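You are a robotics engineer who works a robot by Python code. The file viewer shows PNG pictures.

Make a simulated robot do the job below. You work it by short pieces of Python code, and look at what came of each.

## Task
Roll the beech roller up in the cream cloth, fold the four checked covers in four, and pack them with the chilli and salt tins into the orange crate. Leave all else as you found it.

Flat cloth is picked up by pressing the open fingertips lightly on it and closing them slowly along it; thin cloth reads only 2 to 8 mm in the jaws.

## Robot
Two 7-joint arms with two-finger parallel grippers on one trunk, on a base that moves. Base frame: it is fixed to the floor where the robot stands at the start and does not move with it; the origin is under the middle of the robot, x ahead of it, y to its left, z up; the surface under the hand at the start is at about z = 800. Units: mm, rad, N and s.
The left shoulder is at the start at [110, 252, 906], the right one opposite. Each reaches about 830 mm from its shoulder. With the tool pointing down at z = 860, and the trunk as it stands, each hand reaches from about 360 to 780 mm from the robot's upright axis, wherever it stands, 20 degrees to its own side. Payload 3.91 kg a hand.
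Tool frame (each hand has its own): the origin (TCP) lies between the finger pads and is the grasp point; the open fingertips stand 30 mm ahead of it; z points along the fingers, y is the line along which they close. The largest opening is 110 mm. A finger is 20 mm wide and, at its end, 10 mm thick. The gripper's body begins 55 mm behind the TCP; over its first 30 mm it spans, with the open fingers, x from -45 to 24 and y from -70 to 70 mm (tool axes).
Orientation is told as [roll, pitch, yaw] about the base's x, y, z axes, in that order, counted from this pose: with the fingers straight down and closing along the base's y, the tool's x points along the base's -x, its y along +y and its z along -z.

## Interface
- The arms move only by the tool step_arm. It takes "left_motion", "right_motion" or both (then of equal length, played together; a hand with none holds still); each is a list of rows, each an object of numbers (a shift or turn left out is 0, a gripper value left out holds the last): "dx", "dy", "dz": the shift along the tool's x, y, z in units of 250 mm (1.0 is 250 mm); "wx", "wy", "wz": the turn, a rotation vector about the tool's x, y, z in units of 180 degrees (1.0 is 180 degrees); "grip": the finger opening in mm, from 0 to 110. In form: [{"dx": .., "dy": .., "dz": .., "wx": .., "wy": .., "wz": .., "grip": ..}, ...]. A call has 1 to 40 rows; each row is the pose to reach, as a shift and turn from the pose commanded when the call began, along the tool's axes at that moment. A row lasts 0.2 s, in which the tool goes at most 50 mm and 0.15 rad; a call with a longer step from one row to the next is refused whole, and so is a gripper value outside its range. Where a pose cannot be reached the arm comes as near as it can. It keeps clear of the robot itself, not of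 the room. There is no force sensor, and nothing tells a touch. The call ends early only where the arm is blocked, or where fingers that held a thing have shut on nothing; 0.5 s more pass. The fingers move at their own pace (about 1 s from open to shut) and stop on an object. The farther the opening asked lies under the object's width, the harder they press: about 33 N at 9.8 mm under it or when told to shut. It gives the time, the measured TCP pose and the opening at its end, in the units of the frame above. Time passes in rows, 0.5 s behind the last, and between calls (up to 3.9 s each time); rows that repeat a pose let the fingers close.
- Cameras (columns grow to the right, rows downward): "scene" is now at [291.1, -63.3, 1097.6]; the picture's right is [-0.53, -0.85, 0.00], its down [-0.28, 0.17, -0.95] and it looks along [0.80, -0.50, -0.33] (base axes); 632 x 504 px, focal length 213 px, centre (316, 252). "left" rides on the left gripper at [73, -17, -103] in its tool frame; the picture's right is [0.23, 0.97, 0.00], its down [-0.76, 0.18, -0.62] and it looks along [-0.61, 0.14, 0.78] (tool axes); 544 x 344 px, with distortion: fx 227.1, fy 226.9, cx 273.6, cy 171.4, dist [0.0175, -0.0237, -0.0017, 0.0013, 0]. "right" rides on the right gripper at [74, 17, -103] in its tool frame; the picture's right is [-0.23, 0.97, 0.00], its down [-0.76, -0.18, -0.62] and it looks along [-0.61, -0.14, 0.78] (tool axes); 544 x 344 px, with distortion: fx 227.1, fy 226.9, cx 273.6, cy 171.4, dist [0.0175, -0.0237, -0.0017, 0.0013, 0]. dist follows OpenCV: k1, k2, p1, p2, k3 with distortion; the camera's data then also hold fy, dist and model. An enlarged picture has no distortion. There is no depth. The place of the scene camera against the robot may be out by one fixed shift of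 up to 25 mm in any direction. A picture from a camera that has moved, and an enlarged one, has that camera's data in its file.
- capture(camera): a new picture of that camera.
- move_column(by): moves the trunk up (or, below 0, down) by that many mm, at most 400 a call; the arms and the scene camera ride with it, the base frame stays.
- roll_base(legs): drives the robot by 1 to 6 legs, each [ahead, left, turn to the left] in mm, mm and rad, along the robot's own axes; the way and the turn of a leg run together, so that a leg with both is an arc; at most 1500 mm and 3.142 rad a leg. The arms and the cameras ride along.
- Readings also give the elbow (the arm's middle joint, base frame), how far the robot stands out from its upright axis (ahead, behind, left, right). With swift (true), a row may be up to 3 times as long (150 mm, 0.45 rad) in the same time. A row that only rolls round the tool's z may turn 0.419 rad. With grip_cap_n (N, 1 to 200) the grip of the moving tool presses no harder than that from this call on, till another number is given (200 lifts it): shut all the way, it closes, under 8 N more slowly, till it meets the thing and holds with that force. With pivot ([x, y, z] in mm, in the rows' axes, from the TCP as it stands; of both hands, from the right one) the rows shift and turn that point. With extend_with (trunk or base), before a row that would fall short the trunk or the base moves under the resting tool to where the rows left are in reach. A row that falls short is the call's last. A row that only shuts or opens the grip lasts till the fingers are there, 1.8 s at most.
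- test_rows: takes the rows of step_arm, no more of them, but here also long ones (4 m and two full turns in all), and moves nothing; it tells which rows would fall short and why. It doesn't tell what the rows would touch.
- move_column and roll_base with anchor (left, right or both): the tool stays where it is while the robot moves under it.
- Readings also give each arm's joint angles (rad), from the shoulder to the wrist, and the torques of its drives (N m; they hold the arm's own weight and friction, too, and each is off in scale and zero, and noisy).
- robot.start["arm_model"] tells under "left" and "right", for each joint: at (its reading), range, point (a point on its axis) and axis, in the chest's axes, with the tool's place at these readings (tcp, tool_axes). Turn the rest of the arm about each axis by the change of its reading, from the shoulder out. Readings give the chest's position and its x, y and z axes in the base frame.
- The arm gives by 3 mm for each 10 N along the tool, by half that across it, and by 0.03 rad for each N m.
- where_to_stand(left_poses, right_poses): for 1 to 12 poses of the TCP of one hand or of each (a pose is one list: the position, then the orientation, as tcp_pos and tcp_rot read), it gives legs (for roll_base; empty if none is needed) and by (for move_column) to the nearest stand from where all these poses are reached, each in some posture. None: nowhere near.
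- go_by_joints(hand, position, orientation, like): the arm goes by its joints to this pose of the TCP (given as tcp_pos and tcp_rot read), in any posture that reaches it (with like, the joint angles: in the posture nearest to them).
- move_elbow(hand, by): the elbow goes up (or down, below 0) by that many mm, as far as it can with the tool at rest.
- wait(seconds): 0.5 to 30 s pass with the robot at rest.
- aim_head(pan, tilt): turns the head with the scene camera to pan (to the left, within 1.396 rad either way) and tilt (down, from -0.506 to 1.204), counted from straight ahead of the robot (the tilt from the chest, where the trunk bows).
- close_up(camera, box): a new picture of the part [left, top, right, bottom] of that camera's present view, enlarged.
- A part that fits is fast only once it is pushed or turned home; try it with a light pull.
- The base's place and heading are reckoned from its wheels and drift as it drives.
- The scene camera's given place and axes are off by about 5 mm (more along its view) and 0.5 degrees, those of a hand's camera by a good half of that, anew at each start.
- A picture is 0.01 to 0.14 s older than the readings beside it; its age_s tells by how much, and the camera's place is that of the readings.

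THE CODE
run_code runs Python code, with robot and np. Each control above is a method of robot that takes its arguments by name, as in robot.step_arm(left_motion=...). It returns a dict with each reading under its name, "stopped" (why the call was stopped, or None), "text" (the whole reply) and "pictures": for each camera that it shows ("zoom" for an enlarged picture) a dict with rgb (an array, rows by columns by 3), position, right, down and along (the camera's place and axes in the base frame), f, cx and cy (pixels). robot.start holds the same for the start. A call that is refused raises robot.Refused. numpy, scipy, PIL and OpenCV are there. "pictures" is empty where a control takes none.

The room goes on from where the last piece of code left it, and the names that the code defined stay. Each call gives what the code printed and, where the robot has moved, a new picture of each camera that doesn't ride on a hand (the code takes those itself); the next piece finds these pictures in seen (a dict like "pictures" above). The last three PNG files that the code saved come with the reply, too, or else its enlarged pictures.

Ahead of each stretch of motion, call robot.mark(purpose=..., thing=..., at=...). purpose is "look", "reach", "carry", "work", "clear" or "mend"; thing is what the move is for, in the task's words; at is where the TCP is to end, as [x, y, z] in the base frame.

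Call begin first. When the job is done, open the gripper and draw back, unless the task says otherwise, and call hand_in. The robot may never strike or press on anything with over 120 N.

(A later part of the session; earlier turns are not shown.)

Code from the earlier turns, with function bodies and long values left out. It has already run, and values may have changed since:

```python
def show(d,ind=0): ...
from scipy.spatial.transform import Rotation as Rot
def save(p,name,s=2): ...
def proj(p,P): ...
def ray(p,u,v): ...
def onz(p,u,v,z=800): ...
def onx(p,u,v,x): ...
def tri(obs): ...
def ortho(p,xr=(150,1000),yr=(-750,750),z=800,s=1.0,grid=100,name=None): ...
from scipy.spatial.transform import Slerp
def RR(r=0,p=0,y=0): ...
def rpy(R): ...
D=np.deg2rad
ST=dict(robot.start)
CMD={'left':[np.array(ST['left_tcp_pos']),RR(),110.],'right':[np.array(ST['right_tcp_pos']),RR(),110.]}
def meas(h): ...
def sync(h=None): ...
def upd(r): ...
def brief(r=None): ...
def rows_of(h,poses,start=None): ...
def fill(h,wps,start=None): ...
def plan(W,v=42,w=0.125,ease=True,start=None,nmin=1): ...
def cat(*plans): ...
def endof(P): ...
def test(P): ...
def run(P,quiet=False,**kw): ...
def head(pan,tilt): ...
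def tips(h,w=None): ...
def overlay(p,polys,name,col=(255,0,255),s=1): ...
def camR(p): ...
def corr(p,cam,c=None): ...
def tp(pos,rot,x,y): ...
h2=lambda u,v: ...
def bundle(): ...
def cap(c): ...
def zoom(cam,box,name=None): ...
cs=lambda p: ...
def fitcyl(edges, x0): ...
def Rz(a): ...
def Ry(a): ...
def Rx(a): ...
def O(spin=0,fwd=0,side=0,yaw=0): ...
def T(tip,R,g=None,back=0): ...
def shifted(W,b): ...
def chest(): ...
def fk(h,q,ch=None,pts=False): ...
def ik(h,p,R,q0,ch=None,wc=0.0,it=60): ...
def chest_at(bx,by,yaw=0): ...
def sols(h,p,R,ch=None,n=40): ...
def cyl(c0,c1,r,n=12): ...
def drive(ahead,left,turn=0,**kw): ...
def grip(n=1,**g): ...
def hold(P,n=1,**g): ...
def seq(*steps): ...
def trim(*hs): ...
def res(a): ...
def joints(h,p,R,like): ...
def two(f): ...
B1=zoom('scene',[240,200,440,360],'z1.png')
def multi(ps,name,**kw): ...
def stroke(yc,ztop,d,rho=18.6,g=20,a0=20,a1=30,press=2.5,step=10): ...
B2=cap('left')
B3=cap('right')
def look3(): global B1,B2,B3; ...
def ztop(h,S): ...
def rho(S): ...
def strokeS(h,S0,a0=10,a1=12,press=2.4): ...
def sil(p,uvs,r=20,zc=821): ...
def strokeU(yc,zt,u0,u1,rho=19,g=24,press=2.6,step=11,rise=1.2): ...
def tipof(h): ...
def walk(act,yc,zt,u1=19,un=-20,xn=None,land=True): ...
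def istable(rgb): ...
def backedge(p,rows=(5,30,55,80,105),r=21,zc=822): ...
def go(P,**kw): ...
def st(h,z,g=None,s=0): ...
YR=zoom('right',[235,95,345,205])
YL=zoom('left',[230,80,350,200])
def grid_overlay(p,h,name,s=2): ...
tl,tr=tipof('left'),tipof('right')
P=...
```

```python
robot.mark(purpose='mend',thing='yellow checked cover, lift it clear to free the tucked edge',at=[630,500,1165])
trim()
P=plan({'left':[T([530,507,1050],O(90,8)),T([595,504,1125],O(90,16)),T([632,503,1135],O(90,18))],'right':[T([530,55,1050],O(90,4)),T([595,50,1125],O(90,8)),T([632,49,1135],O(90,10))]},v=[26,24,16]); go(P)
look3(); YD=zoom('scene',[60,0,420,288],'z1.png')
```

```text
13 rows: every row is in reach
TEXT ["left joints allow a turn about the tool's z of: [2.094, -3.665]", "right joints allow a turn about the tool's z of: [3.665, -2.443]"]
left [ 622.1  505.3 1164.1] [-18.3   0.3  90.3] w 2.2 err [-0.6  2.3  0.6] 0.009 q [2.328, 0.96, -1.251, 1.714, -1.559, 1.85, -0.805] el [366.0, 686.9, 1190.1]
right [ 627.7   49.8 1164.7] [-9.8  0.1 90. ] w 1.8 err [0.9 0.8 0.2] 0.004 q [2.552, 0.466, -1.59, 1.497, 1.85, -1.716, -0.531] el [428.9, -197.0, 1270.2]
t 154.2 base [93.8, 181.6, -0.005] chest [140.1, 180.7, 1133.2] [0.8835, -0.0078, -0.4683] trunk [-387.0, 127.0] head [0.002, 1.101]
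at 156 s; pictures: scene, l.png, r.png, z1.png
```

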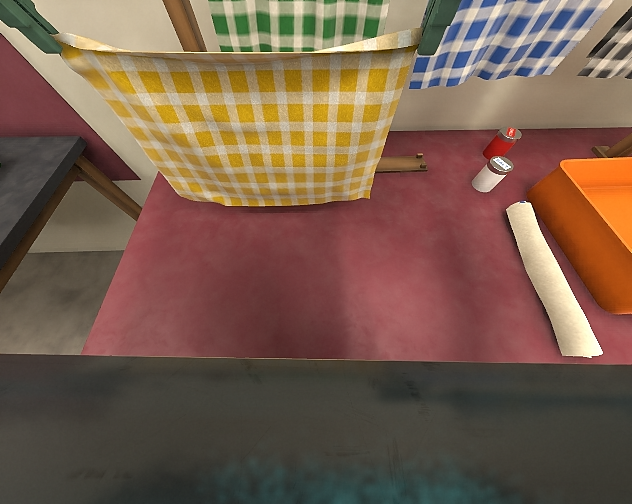

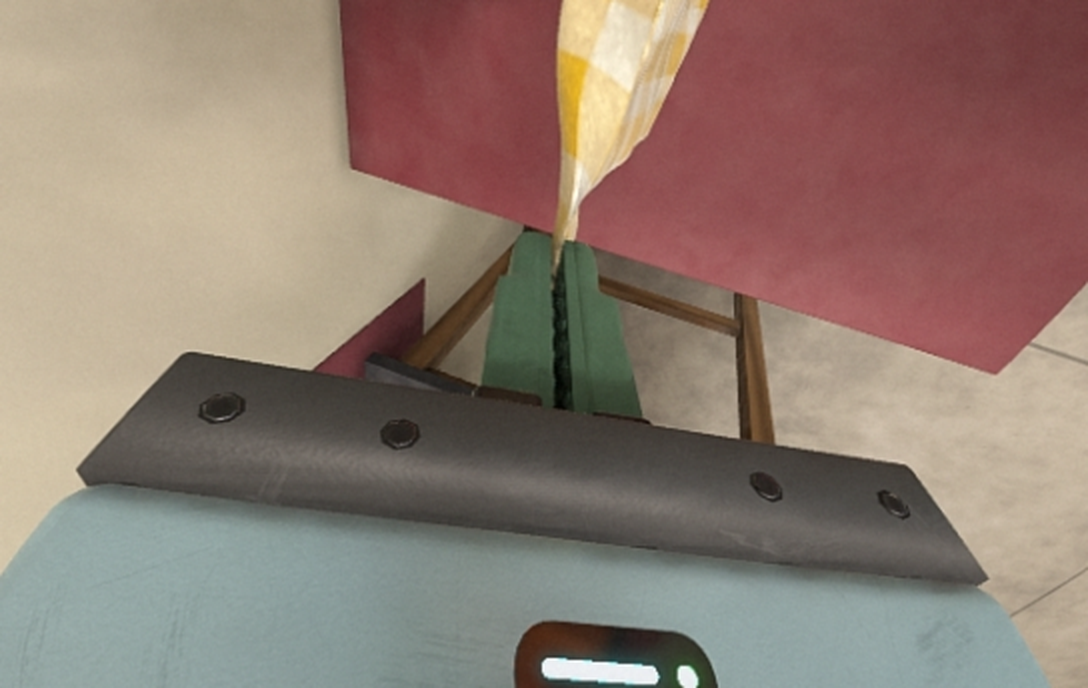

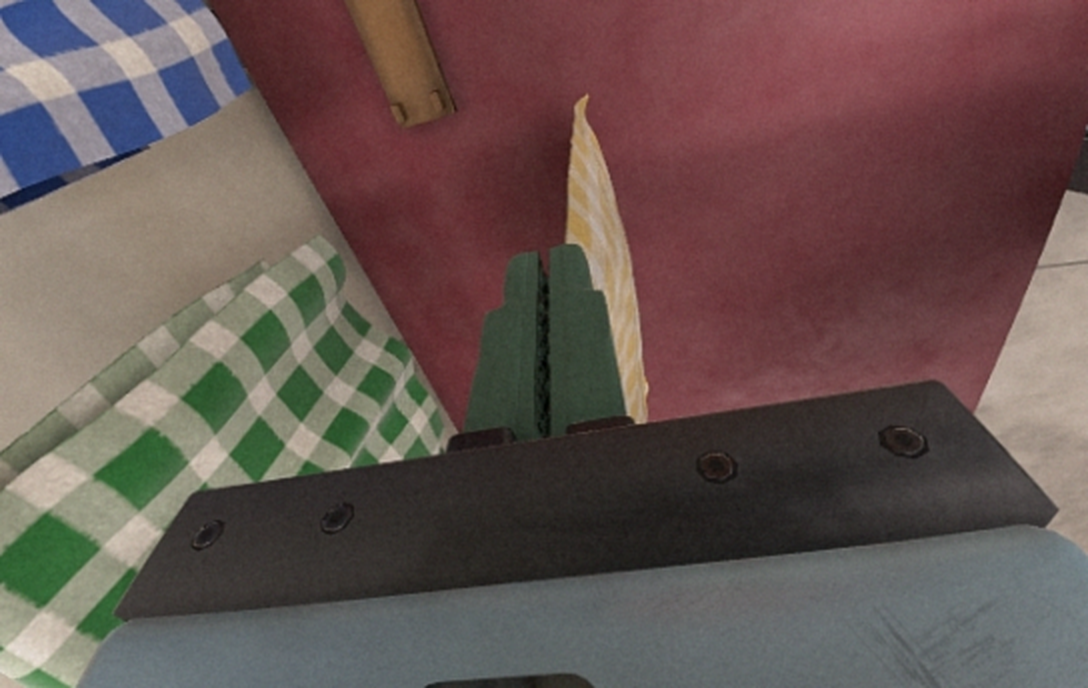

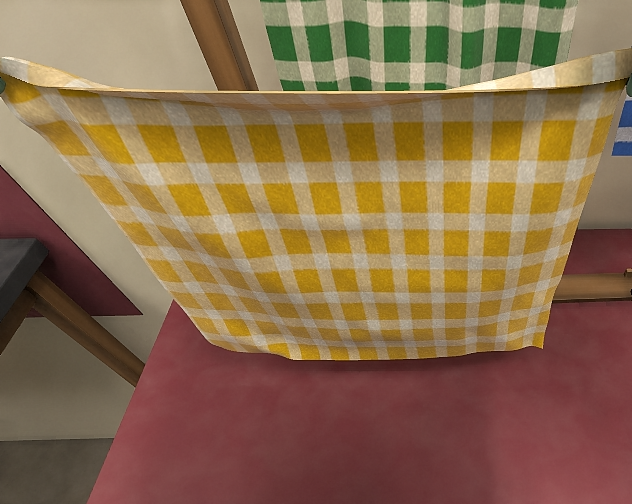

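```python
print('BR',tri([(YD,543,348),(B3,*h2(586,95))]))
robot.mark(purpose='work',thing='yellow checked cover, lay down and fold in half',at=[476,505,842])
trim()
pts=[(540,1138,8),(448,1138,4),(448,1136,4),(482,1104,4),(570,1020,2),(655,950,0)]
P=seq(({'left':[T([x,506,z],O(90,f+8)) for x,z,f in pts[:2]],'right':[T([x,46,z],O(90,f)) for x,z,f in pts[:2]]},dict(v=24)),
      ({'left':[T([x,506,z],O(90,2*f)) for x,z,f in pts[3:]],'right':[T([x,46,z],O(90,f)) for x,z,f in pts[3:]]},dict(v=[14,22,22])))
go(P); look3(); ortho(B1,xr=(400,700),yr=(0,600),z=804,s=2,grid=50,name='o1.png'); save(B1,'s.png')
```

```text
BR (array([648. ,  54.6, 852.3]), [2.0, 2.0])
25 rows: right hand would fall short: row 7, 8, 9, 10, 11, 12 (row 7: the arm would meet the robot's body; short by 10.0 mm and 0.0 rad; another posture of the arm reaches the last pose; with extend_with the robot looks for a place from which the rows are in reach)
Traceback (most recent call last):
  File "code86", line 8, in <module>
    go(P); look3(); ortho(B1,xr=(400,700),yr=(0,600),z=804,s=2,grid=50,name='o1.png'); save(B1,'s.png')
    ~~^^^
  File "code71", line 4, in go
    if r is None or 'short' in r['text']: raise RuntimeError('test failed, nothing moved')
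                                          ^^^^^^^^^^^^^^^^^^^^^^^^^^^^^^^^^^^^^^^^^^^^^^^^
RuntimeError: test failed, nothing moved
at 156 s; pictures: scene
```

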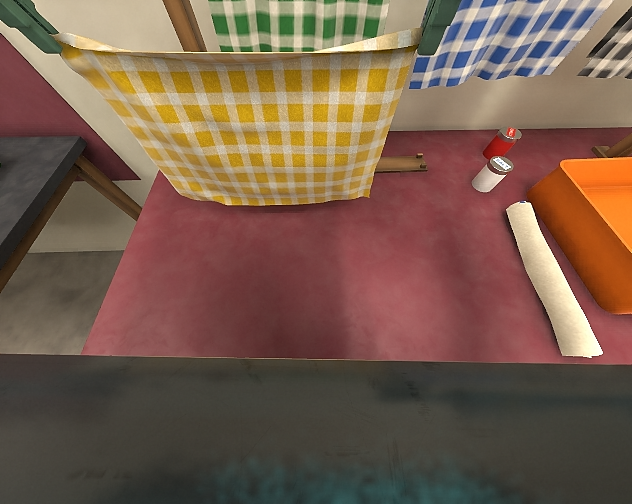

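```python
pts=[(540,1126,2),(452,1120,-4),(482,1094,-2),(570,1012,0),(655,945,0)]
P=seq(({'left':[T([x,506,z],O(90,f+10)) for x,z,f in pts[:2]],'right':[T([x,46,z],O(90,f)) for x,z,f in pts[:2]]},dict(v=24)),
      ({'left':[T([x,506,z],O(90,k)) for (x,z,f),k in zip(pts[2:],(6,3,0))],'right':[T([x,46,z],O(90,f)) for x,z,f in pts[2:]]},dict(v=[14,22,22])))
go(P); look3(); ortho(B1,xr=(400,700),yr=(0,600),z=804,s=2,grid=50,name='o1.png'); save(B1,'s.png')
```

```text
24 rows: every row is in reach
TEXT ["left joints allow a turn about the tool's z of: [2.094, -3.84]", "right joints allow a turn about the tool's z of: [3.665, -2.443]"]
left [655.7 505.9 974.9] [-0.5  0.4 90.6] w 2.2 err [ 0.7 -0.1 -0.1] 0.015 q [2.089, 0.892, -1.485, 1.543, -1.555, 1.669, -0.901] el [394.9, 670.9, 1131.0]
right [654.3  45.4 974.9] [-0.1  0.2 90.3] w 1.8 err [-0.7 -0.6 -0.1] 0.007 q [2.26, 0.459, -1.742, 1.48, 1.754, -1.508, -0.583] el [461.0, -195.0, 1178.9]
t 162.1 base [93.8, 181.6, -0.005] chest [140.6, 180.8, 1131.3] [0.8824, -0.0078, -0.4705] trunk [-387.0, 127.0] head [0.002, 1.101]
at 163 s; pictures: scene, r.png, o1.png, s.png
```

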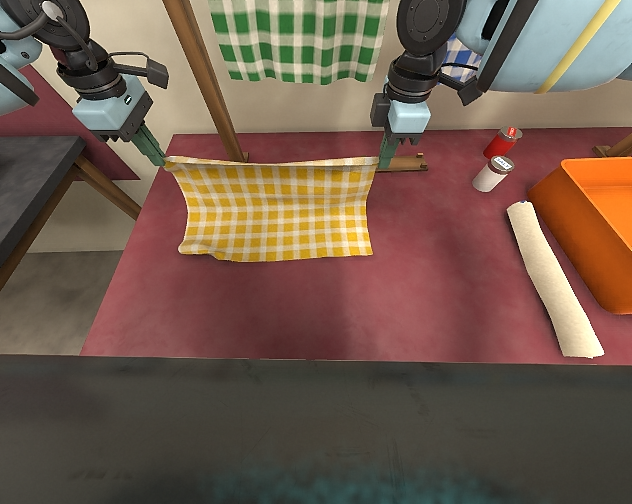

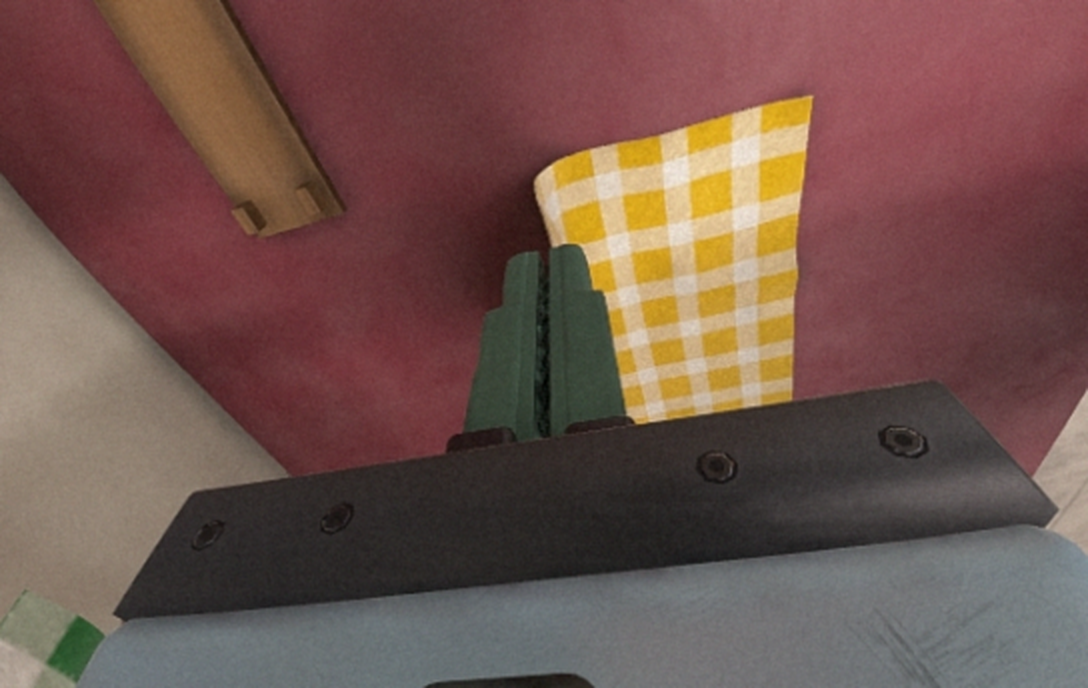

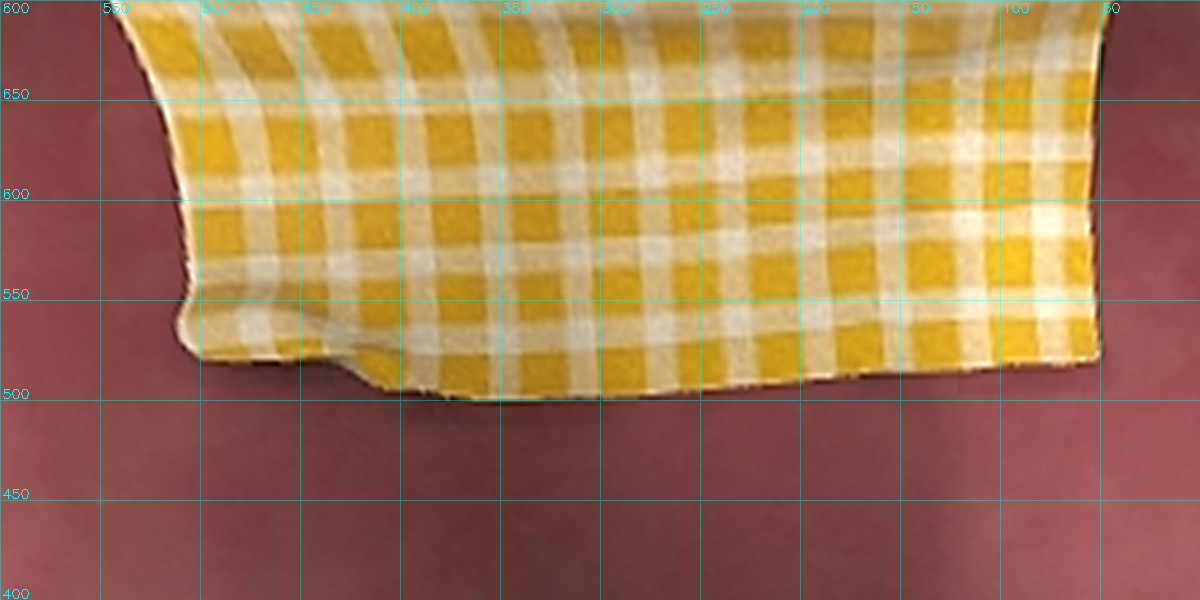

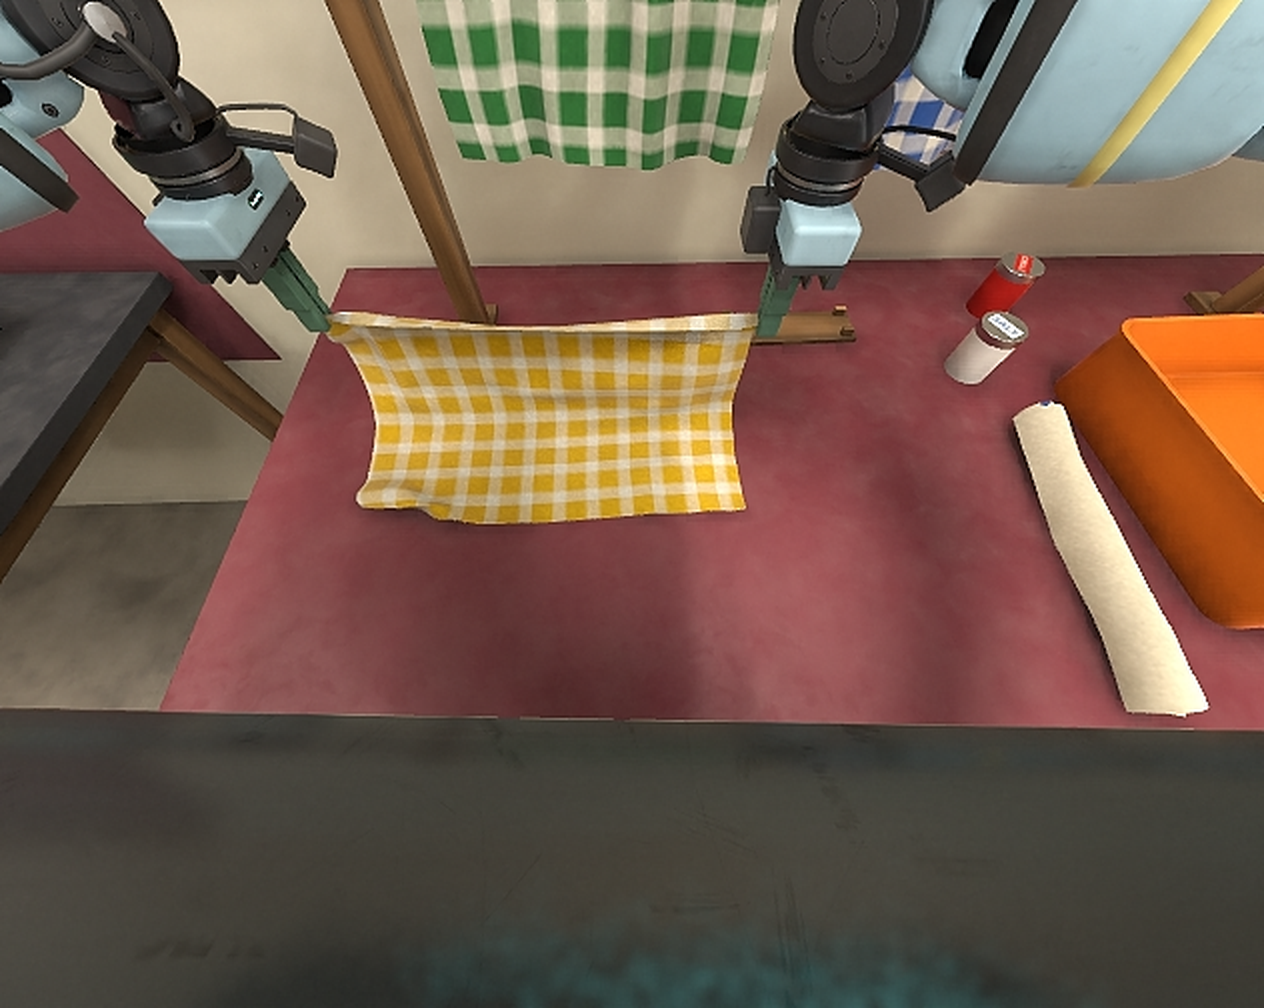

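```python
trim()
pr=[(664,46,932),(630,46,932),(588,46,912),(550,47,870),(531,48,830),(535,49,811)]
dl=[-10,-14,-15,-15,-15,-15]
P=plan({'left':[T([p[0]+d,505,p[2]+0.5],O(90)) for p,d in zip(pr,dl)],'right':[T(p,O(90)) for p in pr]},v=[10,18,22,22,16,9]); go(P)
look3(); YD=zoom('scene',[150,160,400,360]); ortho(YD,xr=(450,720),yr=(0,600),z=806,s=2,grid=50,name='o1.png');
```

```text
15 rows: every row is in reach
TEXT ["left joints allow a turn about the tool's z of: [2.269, -3.665]", "right joints allow a turn about the tool's z of: [3.142, -2.793]"]
left [520.4 503.7 840.6] [-0.3  0.1 90.6] w 2.2 err [ 0.4 -1.3 -0.9] 0.012 q [1.859, 1.176, -1.635, 2.075, -1.763, 1.388, -0.634] el [315.0, 727.1, 1090.9]
right [534.8  49.  840.6] [-0.1  0.5 90.2] w 1.8 err [-0.2  0.  -0.4] 0.010 q [2.089, 0.576, -1.897, 1.953, 1.473, -1.283, -0.195] el [449.1, -232.2, 1123.1]
t 166.1 base [93.8, 181.6, -0.005] chest [140.6, 180.8, 1132.7] [0.8834, -0.0078, -0.4686] trunk [-387.0, 127.0] head [0.002, 1.101]
at 166 s; pictures: scene, l.png, r.png, o1.png
```

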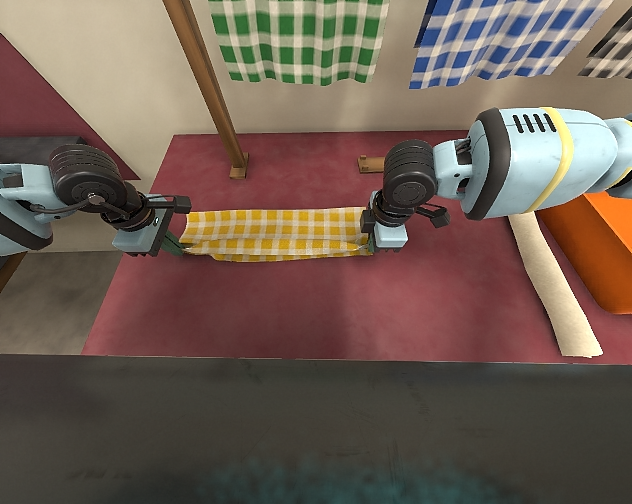

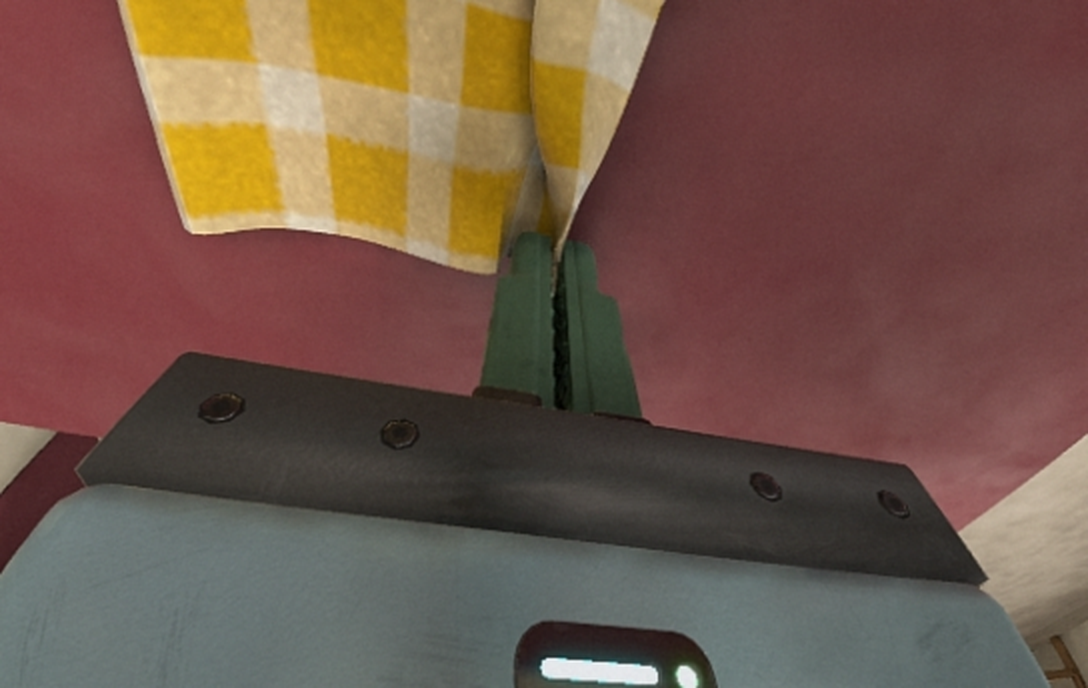

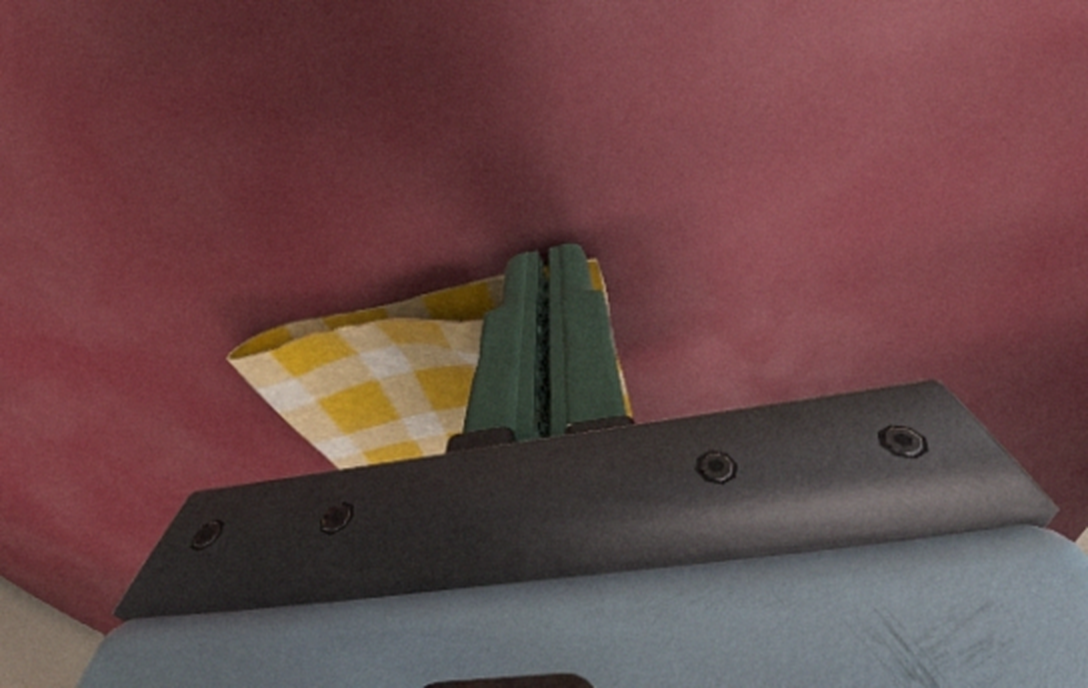

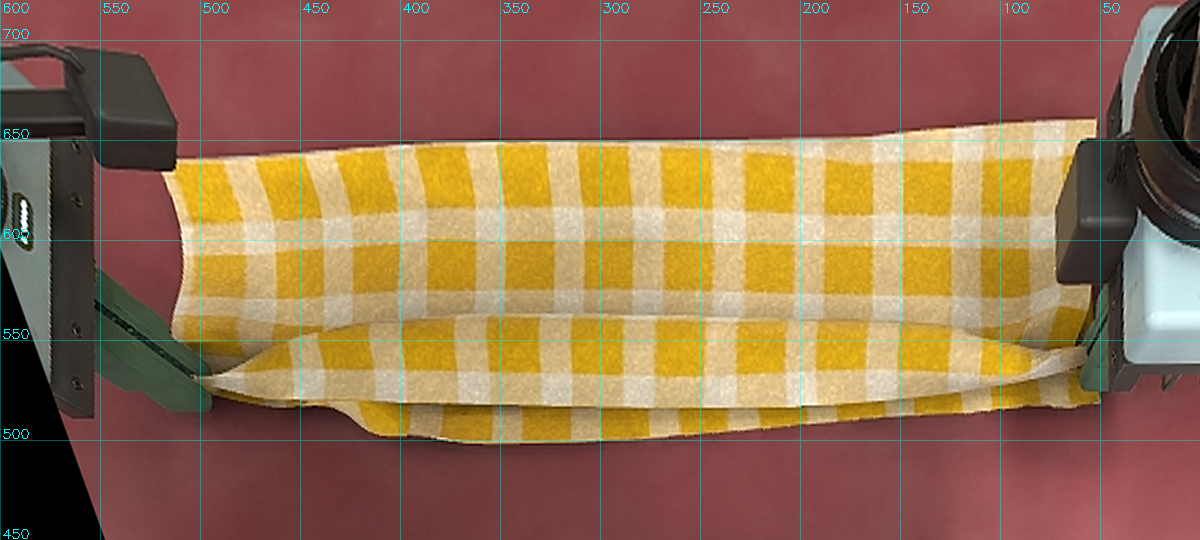

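```python
robot.mark(purpose='clear',thing='yellow checked cover',at=[520,10,900])
trim()
tl,tr=tipof('left'),tipof('right')
P=seq(({'left':[T(tl+[-12,0,2],O(90))],'right':[T(tr+[-10,0,2],O(90))]},dict(v=7)),('g',{'left':22,'right':22},1),
 ({'left':[T(tl+[-14,14,10],O(90),26),T(tl+[-12,24,45],O(95),30),T(tl+[0,20,75],O(105),36)],'right':[T(tr+[-12,-14,10],O(90),26),T(tr+[-12,-30,45],O(85),30),T(tr+[-10,-45,75],O(70),36)]},dict(v=[10,22,30])))
go(P); look3(); YD=zoom('scene',[150,160,400,360]); ortho(YD,xr=(450,720),yr=(0,600),z=806,s=2,grid=50,name='o1.png');
```

```text
10 rows: every row is in reach
TEXT ["left joints allow a turn about the tool's z of: [2.443, -3.316]", "right joints allow a turn about the tool's z of: [2.967, -2.967]"]
left [520.3 523.8 915.8] [ -0.1   0.3 105.3] w 35.2 err [-0.1  0.1  0.2] 0.008 q [1.967, 1.248, -1.524, 2.1, -1.614, 1.546, -0.445] el [296.2, 737.0, 1113.2]
right [525.2   4.  916. ] [-0.2 -0.1 70.2] w 34.8 err [0.4 0.  0.4] 0.006 q [2.232, 0.749, -1.833, 2.079, 1.611, -1.384, 0.075] el [415.2, -278.9, 1161.9]
t 169.7 base [93.8, 181.6, -0.005] chest [140.6, 180.8, 1133.1] [0.8836, -0.0078, -0.4681] trunk [-387.0, 127.0] head [0.002, 1.101]
at 170 s; pictures: scene, l.png, r.png, o1.png
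```

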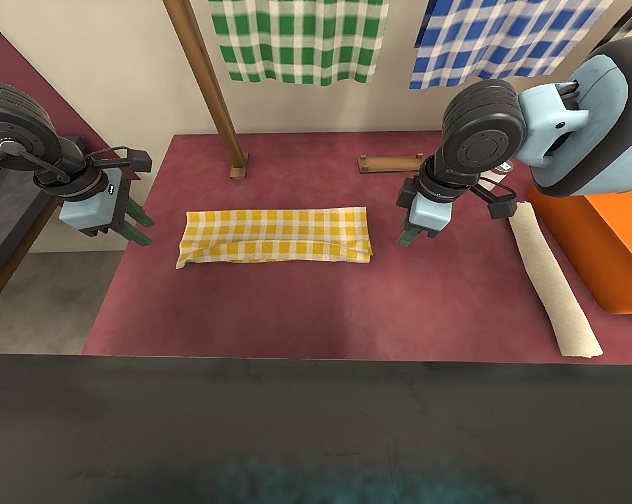

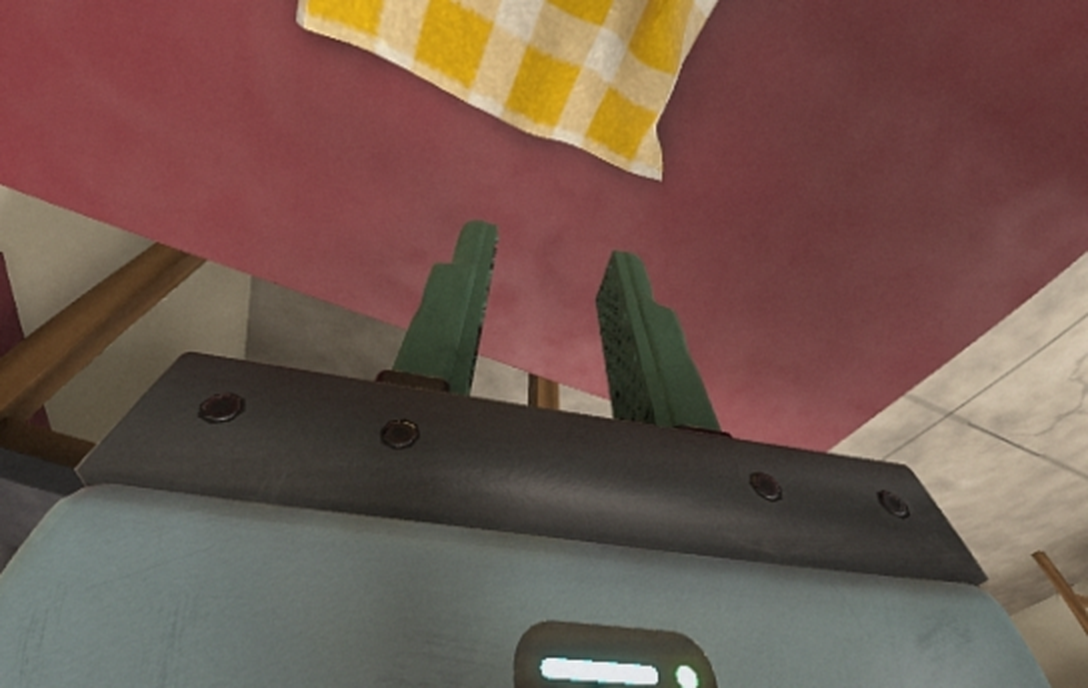

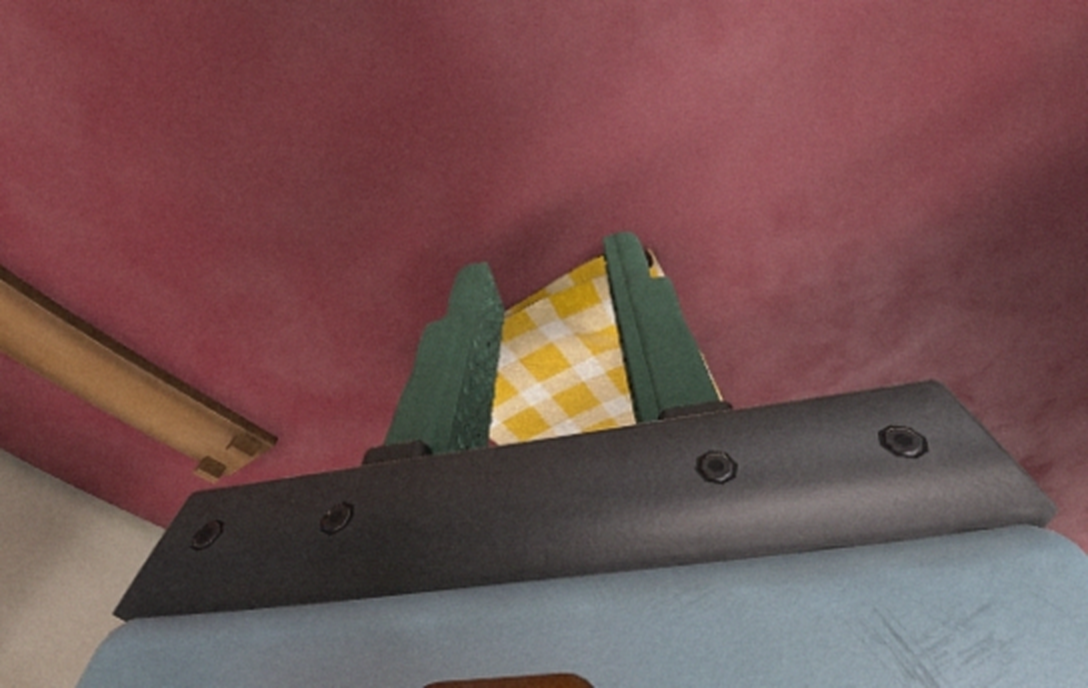

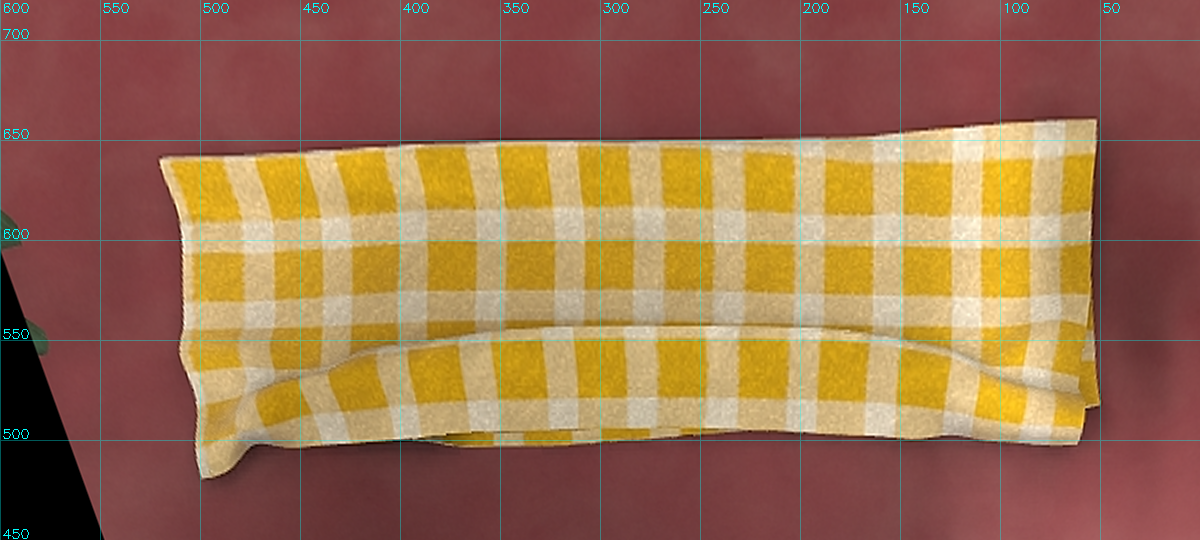

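```python
robot.mark(purpose='reach',thing='yellow checked cover, right end',at=[578,66,832])
trim()
P=plan({'left':[T([560,300,895],O(55),50),T([578,110,865],O(8),52),T([578,66,828],O(0),52)],'right':[T([515,-100,900],O(60),36),T([510,-170,910],O(45),36),T([510,-180,912],O(40),36)]},v=42); go(P)
look3(); overlay(B2,list(tips('left')-[0,0,25]),'l.png',s=2)
```

```text
16 rows: every row is in reach
TEXT ["left joints allow a turn about the tool's z of: [1.222, -4.887]", "right joints allow a turn about the tool's z of: [2.793, -2.967]"]
left [581.6  66.1 859.6] [-0.1  0.   0.7] w 50.2 err [3.6 0.1 1.6] 0.012 q [1.922, -0.129, -1.625, 1.194, -1.682, 1.485, -1.789] el [481.9, 356.9, 1078.0]
right [ 510.2 -179.5  942.6] [-0.1  0.2 40.2] w 34.8 err [0.2 0.5 0.6] 0.005 q [2.3, 1.269, -1.824, 2.101, 1.621, -1.52, 0.112] el [277.9, -382.0, 1147.0]
t 173.4 base [93.8, 181.6, -0.005] chest [140.1, 180.8, 1133.5] [0.8838, -0.0078, -0.4677] trunk [-387.0, 127.0] head [0.002, 1.101]
at 173 s; pictures: scene, r.png, l.png
```

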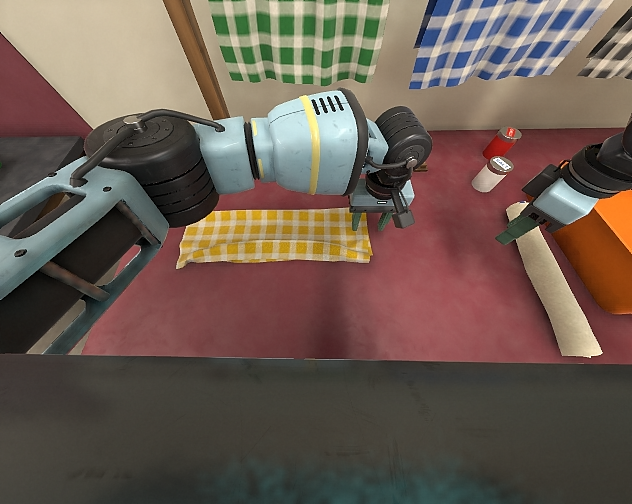

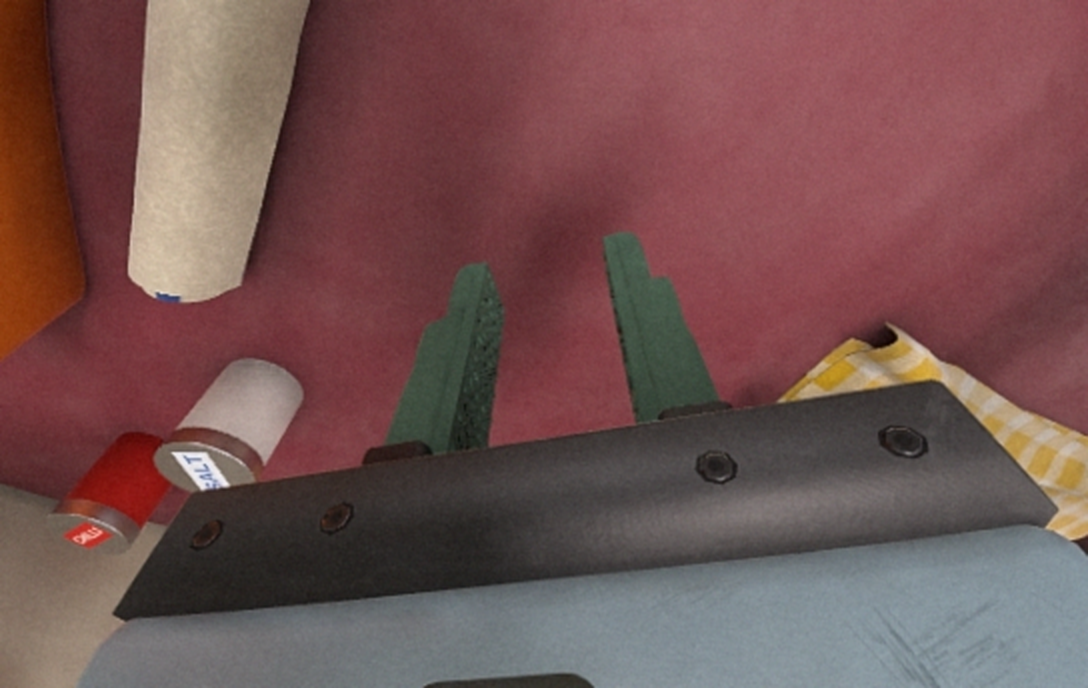

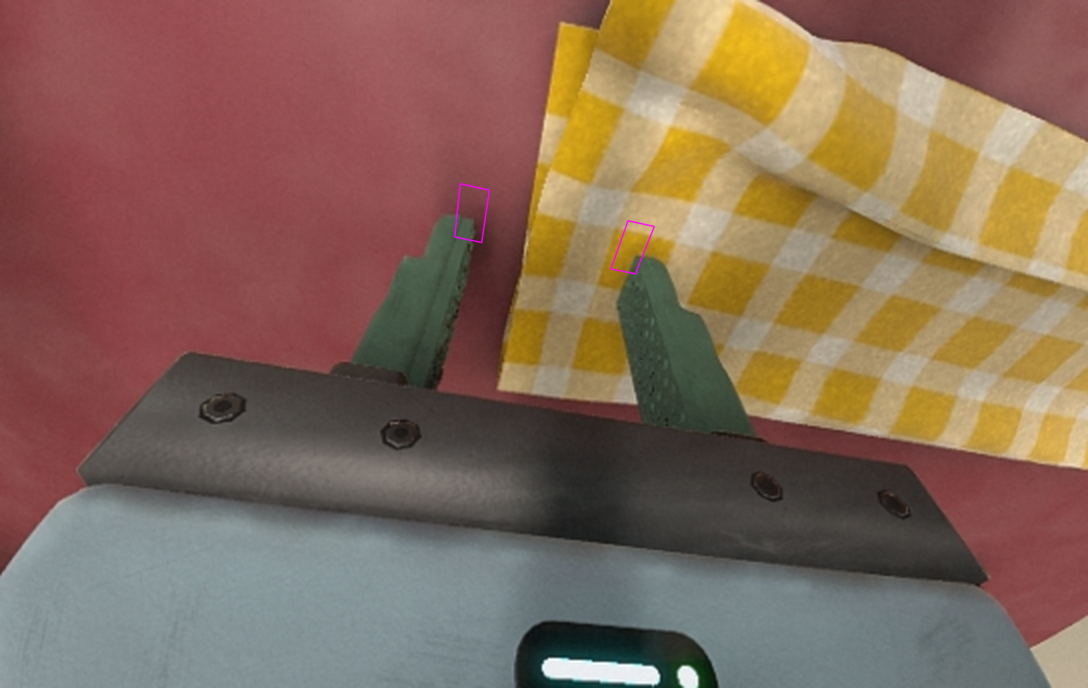

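```python
def resync(h):
    p,R=meas(h); CMD[h][0]=p.copy(); CMD[h][1]=Slerp([0,1],Rot.from_matrix([CMD[h][1],R]))(0.7).as_matrix()
def epinch(edge,inward,ztab,spin,depth=32,out=8,layers=2,tilt=4,ask=1,press=1.8,zup=14):
    """edge: xy of the edge point; inward: unit xy. Returns (approach waypoints, closing rows)"""
    e=np.array(edge,float); n=np.array(inward,float); n/=np.linalg.norm(n)
    R=Rot.from_rotvec(np.cross([0,0,-1],np.r_[n,0])*D(tilt)).as_matrix()@O(spin)
    g0=depth+out; zin=ztab+1.4*layers-press
    def pose(g,gg=None,dz=0):
        c=e+n*(depth-g/2); return T(np.r_[c,zin-g/2*np.sin(D(tilt))+dz],R,g if gg is None else gg)
    gs=list(np.linspace(g0,13,max(3,int(round((g0-13)/7))+1)))
    rows=[pose(gs[min(i+1,len(gs)-1)],gs[i]) for i in range(len(gs))]+[pose(7,ask,0.8),pose(5,ask,1.2),pose(5,ask,1.2)]
    return [pose(g0,dz=zup),pose(g0)],rows
resync('left')
robot.mark(purpose='work',thing='yellow checked cover, pinch the right end',at=[571,86,832])
ap,cl=epinch([571,55.5],[0,1],802.2,0)
P=plan({'left':ap},v=[14,7]); P['left']+=cl; go(P)
B2=zoom('left',[170,40,400,205],'l.png')
```

```text
13 rows: every row is in reach
TEXT ["left joints allow a turn about the tool's z of: [1.222, -4.887]"]
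left [571.2  82.6 835.6] [ 3.8 -0.3 -0.3] w 2.8 err [ 0.2 -0.3  1.4] 0.008 q [1.902, -0.113, -1.679, 1.237, -1.707, 1.499, -1.768] el [482.0, 362.1, 1070.1]
right [ 510.1 -179.6  942.7] [-0.1  0.2 40.2] w 34.8 err [0.1 0.4 0.7] 0.005 q [2.302, 1.269, -1.824, 2.101, 1.621, -1.52, 0.112] el [277.9, -382.0, 1147.0]
t 176.7 base [93.8, 181.6, -0.005] chest [139.9, 180.8, 1133.5] [0.8839, -0.0078, -0.4676] trunk [-387.0, 127.0] head [0.002, 1.101]
at 177 s; pictures: scene, l.png
```

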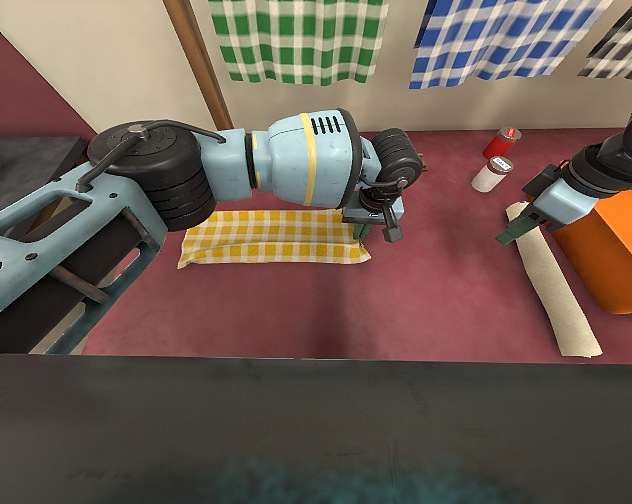

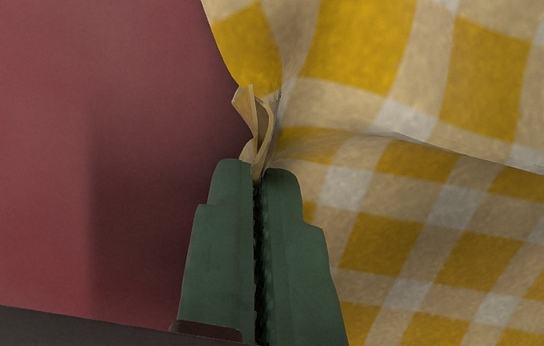

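```python
robot.mark(purpose='work',thing='yellow checked cover, second fold',at=[572,485,845])
P=plan({'left':[T([571,100,832],O(0,0,3)),T([571,160,895],O(0)),T([571,235,965],O(0,0,-3))]},v=[14,24,26]); go(P)
look3(); YD=zoom('scene',[150,140,400,340],'z1.png')
```

```text
11 rows: every row is in reach
TEXT ["left joints allow a turn about the tool's z of: [1.222, -5.236]"]
left [570.5 236.5 994.8] [-3.2 -0.2 -0.2] w 2.6 err [-0.5 -0.1 -0.2] 0.006 q [2.119, 0.421, -1.464, 1.763, -1.482, 1.635, -1.787] el [476.2, 539.0, 1146.1]
right [ 510.3 -179.8  942.6] [-0.1  0.2 40.2] w 34.8 err [0.3 0.2 0.6] 0.005 q [2.304, 1.269, -1.822, 2.101, 1.623, -1.522, 0.112] el [277.9, -382.0, 1147.0]
t 179.7 base [93.8, 181.6, -0.005] chest [140.2, 180.7, 1132.9] [0.8834, -0.0077, -0.4686] trunk [-387.0, 127.0] head [0.002, 1.101]
at 180 s; pictures: scene, l.png, r.png, z1.png
```

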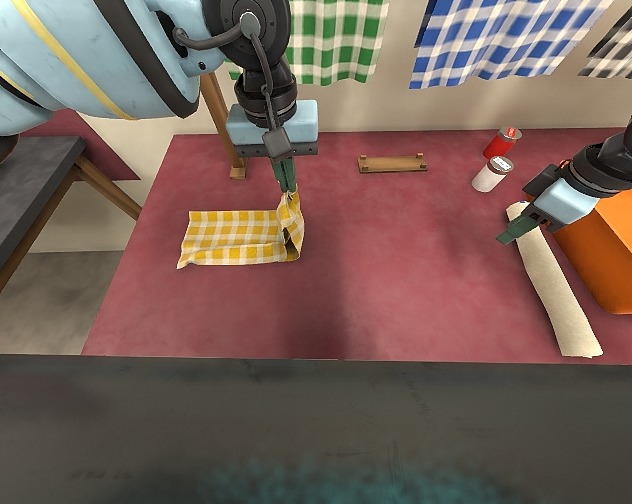

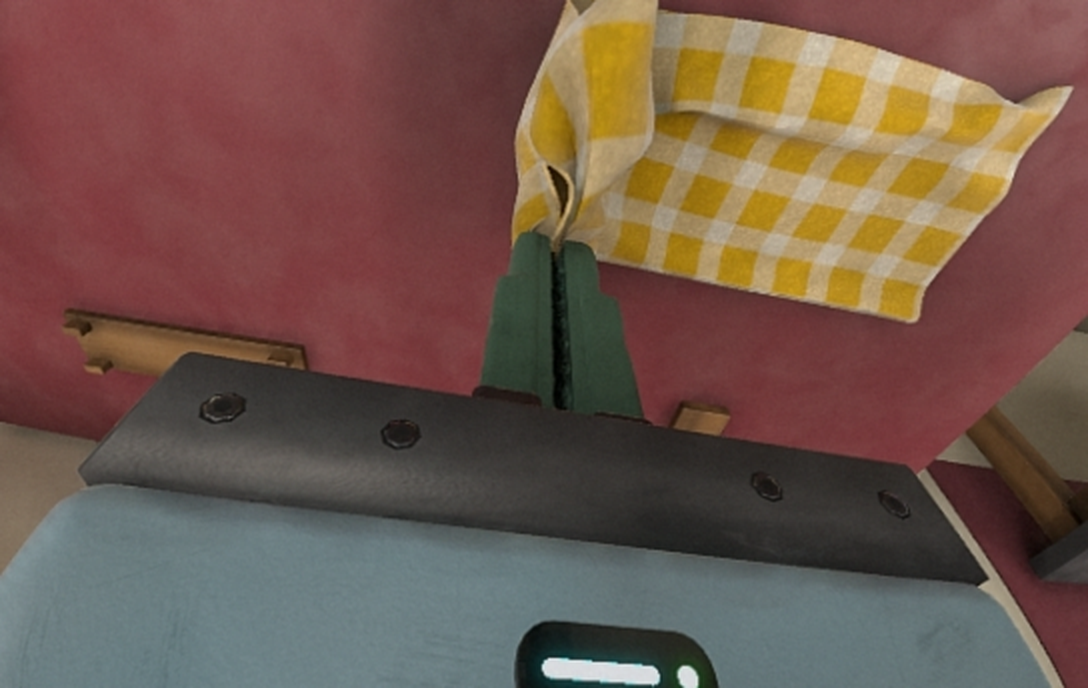

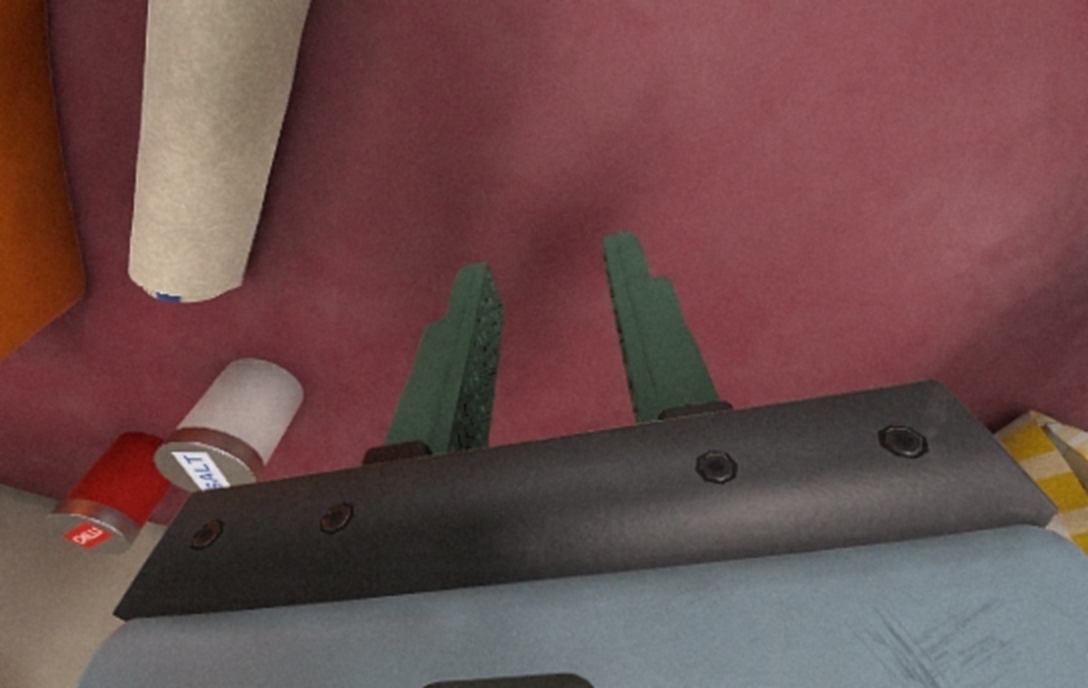

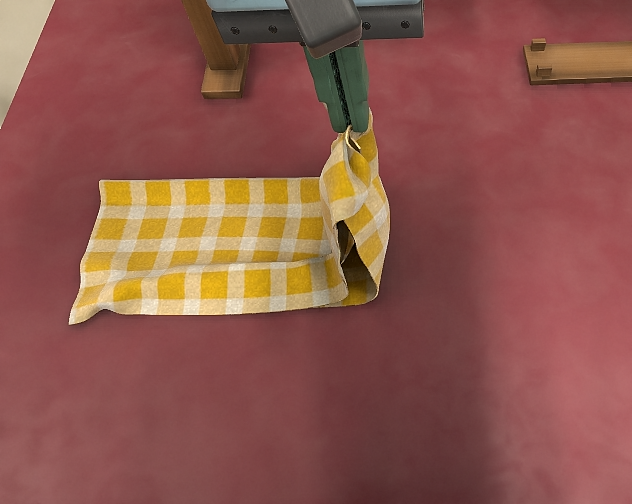

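```python
P=plan({'left':[T([571,300,998],O(0,0,-8)),T([571,372,975],O(0,0,-14)),T([571,437,915],O(0,0,-22)),T([570,476,852],O(0,0,-29)),T([570,487,822],O(0,0,-32))]},v=[26,26,26,20,12]); go(P)
look3(); YD=zoom('scene',[150,160,350,320],'z1.png')
```

```text
18 rows: every row is in reach
TEXT ["left joints allow a turn about the tool's z of: [0.175, -5.76]"]
left [570.  503.  847.5] [-31.8  -0.2   0. ] w 2.4 err [0.  0.1 0.1] 0.005 q [1.595, 1.211, -1.337, 1.742, -1.244, 1.145, -2.761] el [295.0, 733.3, 1065.9]
right [ 510.3 -179.8  942.6] [-0.1  0.1 40.2] w 34.8 err [0.3 0.2 0.6] 0.005 q [2.32, 1.267, -1.848, 2.1, 1.623, -1.511, 0.112] el [278.0, -381.1, 1150.1]
t 184.0 base [93.8, 181.6, -0.005] chest [140.0, 180.7, 1133.9] [0.8842, -0.0077, -0.467] trunk [-387.0, 127.0] head [0.002, 1.101]
at 184 s; pictures: scene, l.png, r.png, z1.png
```

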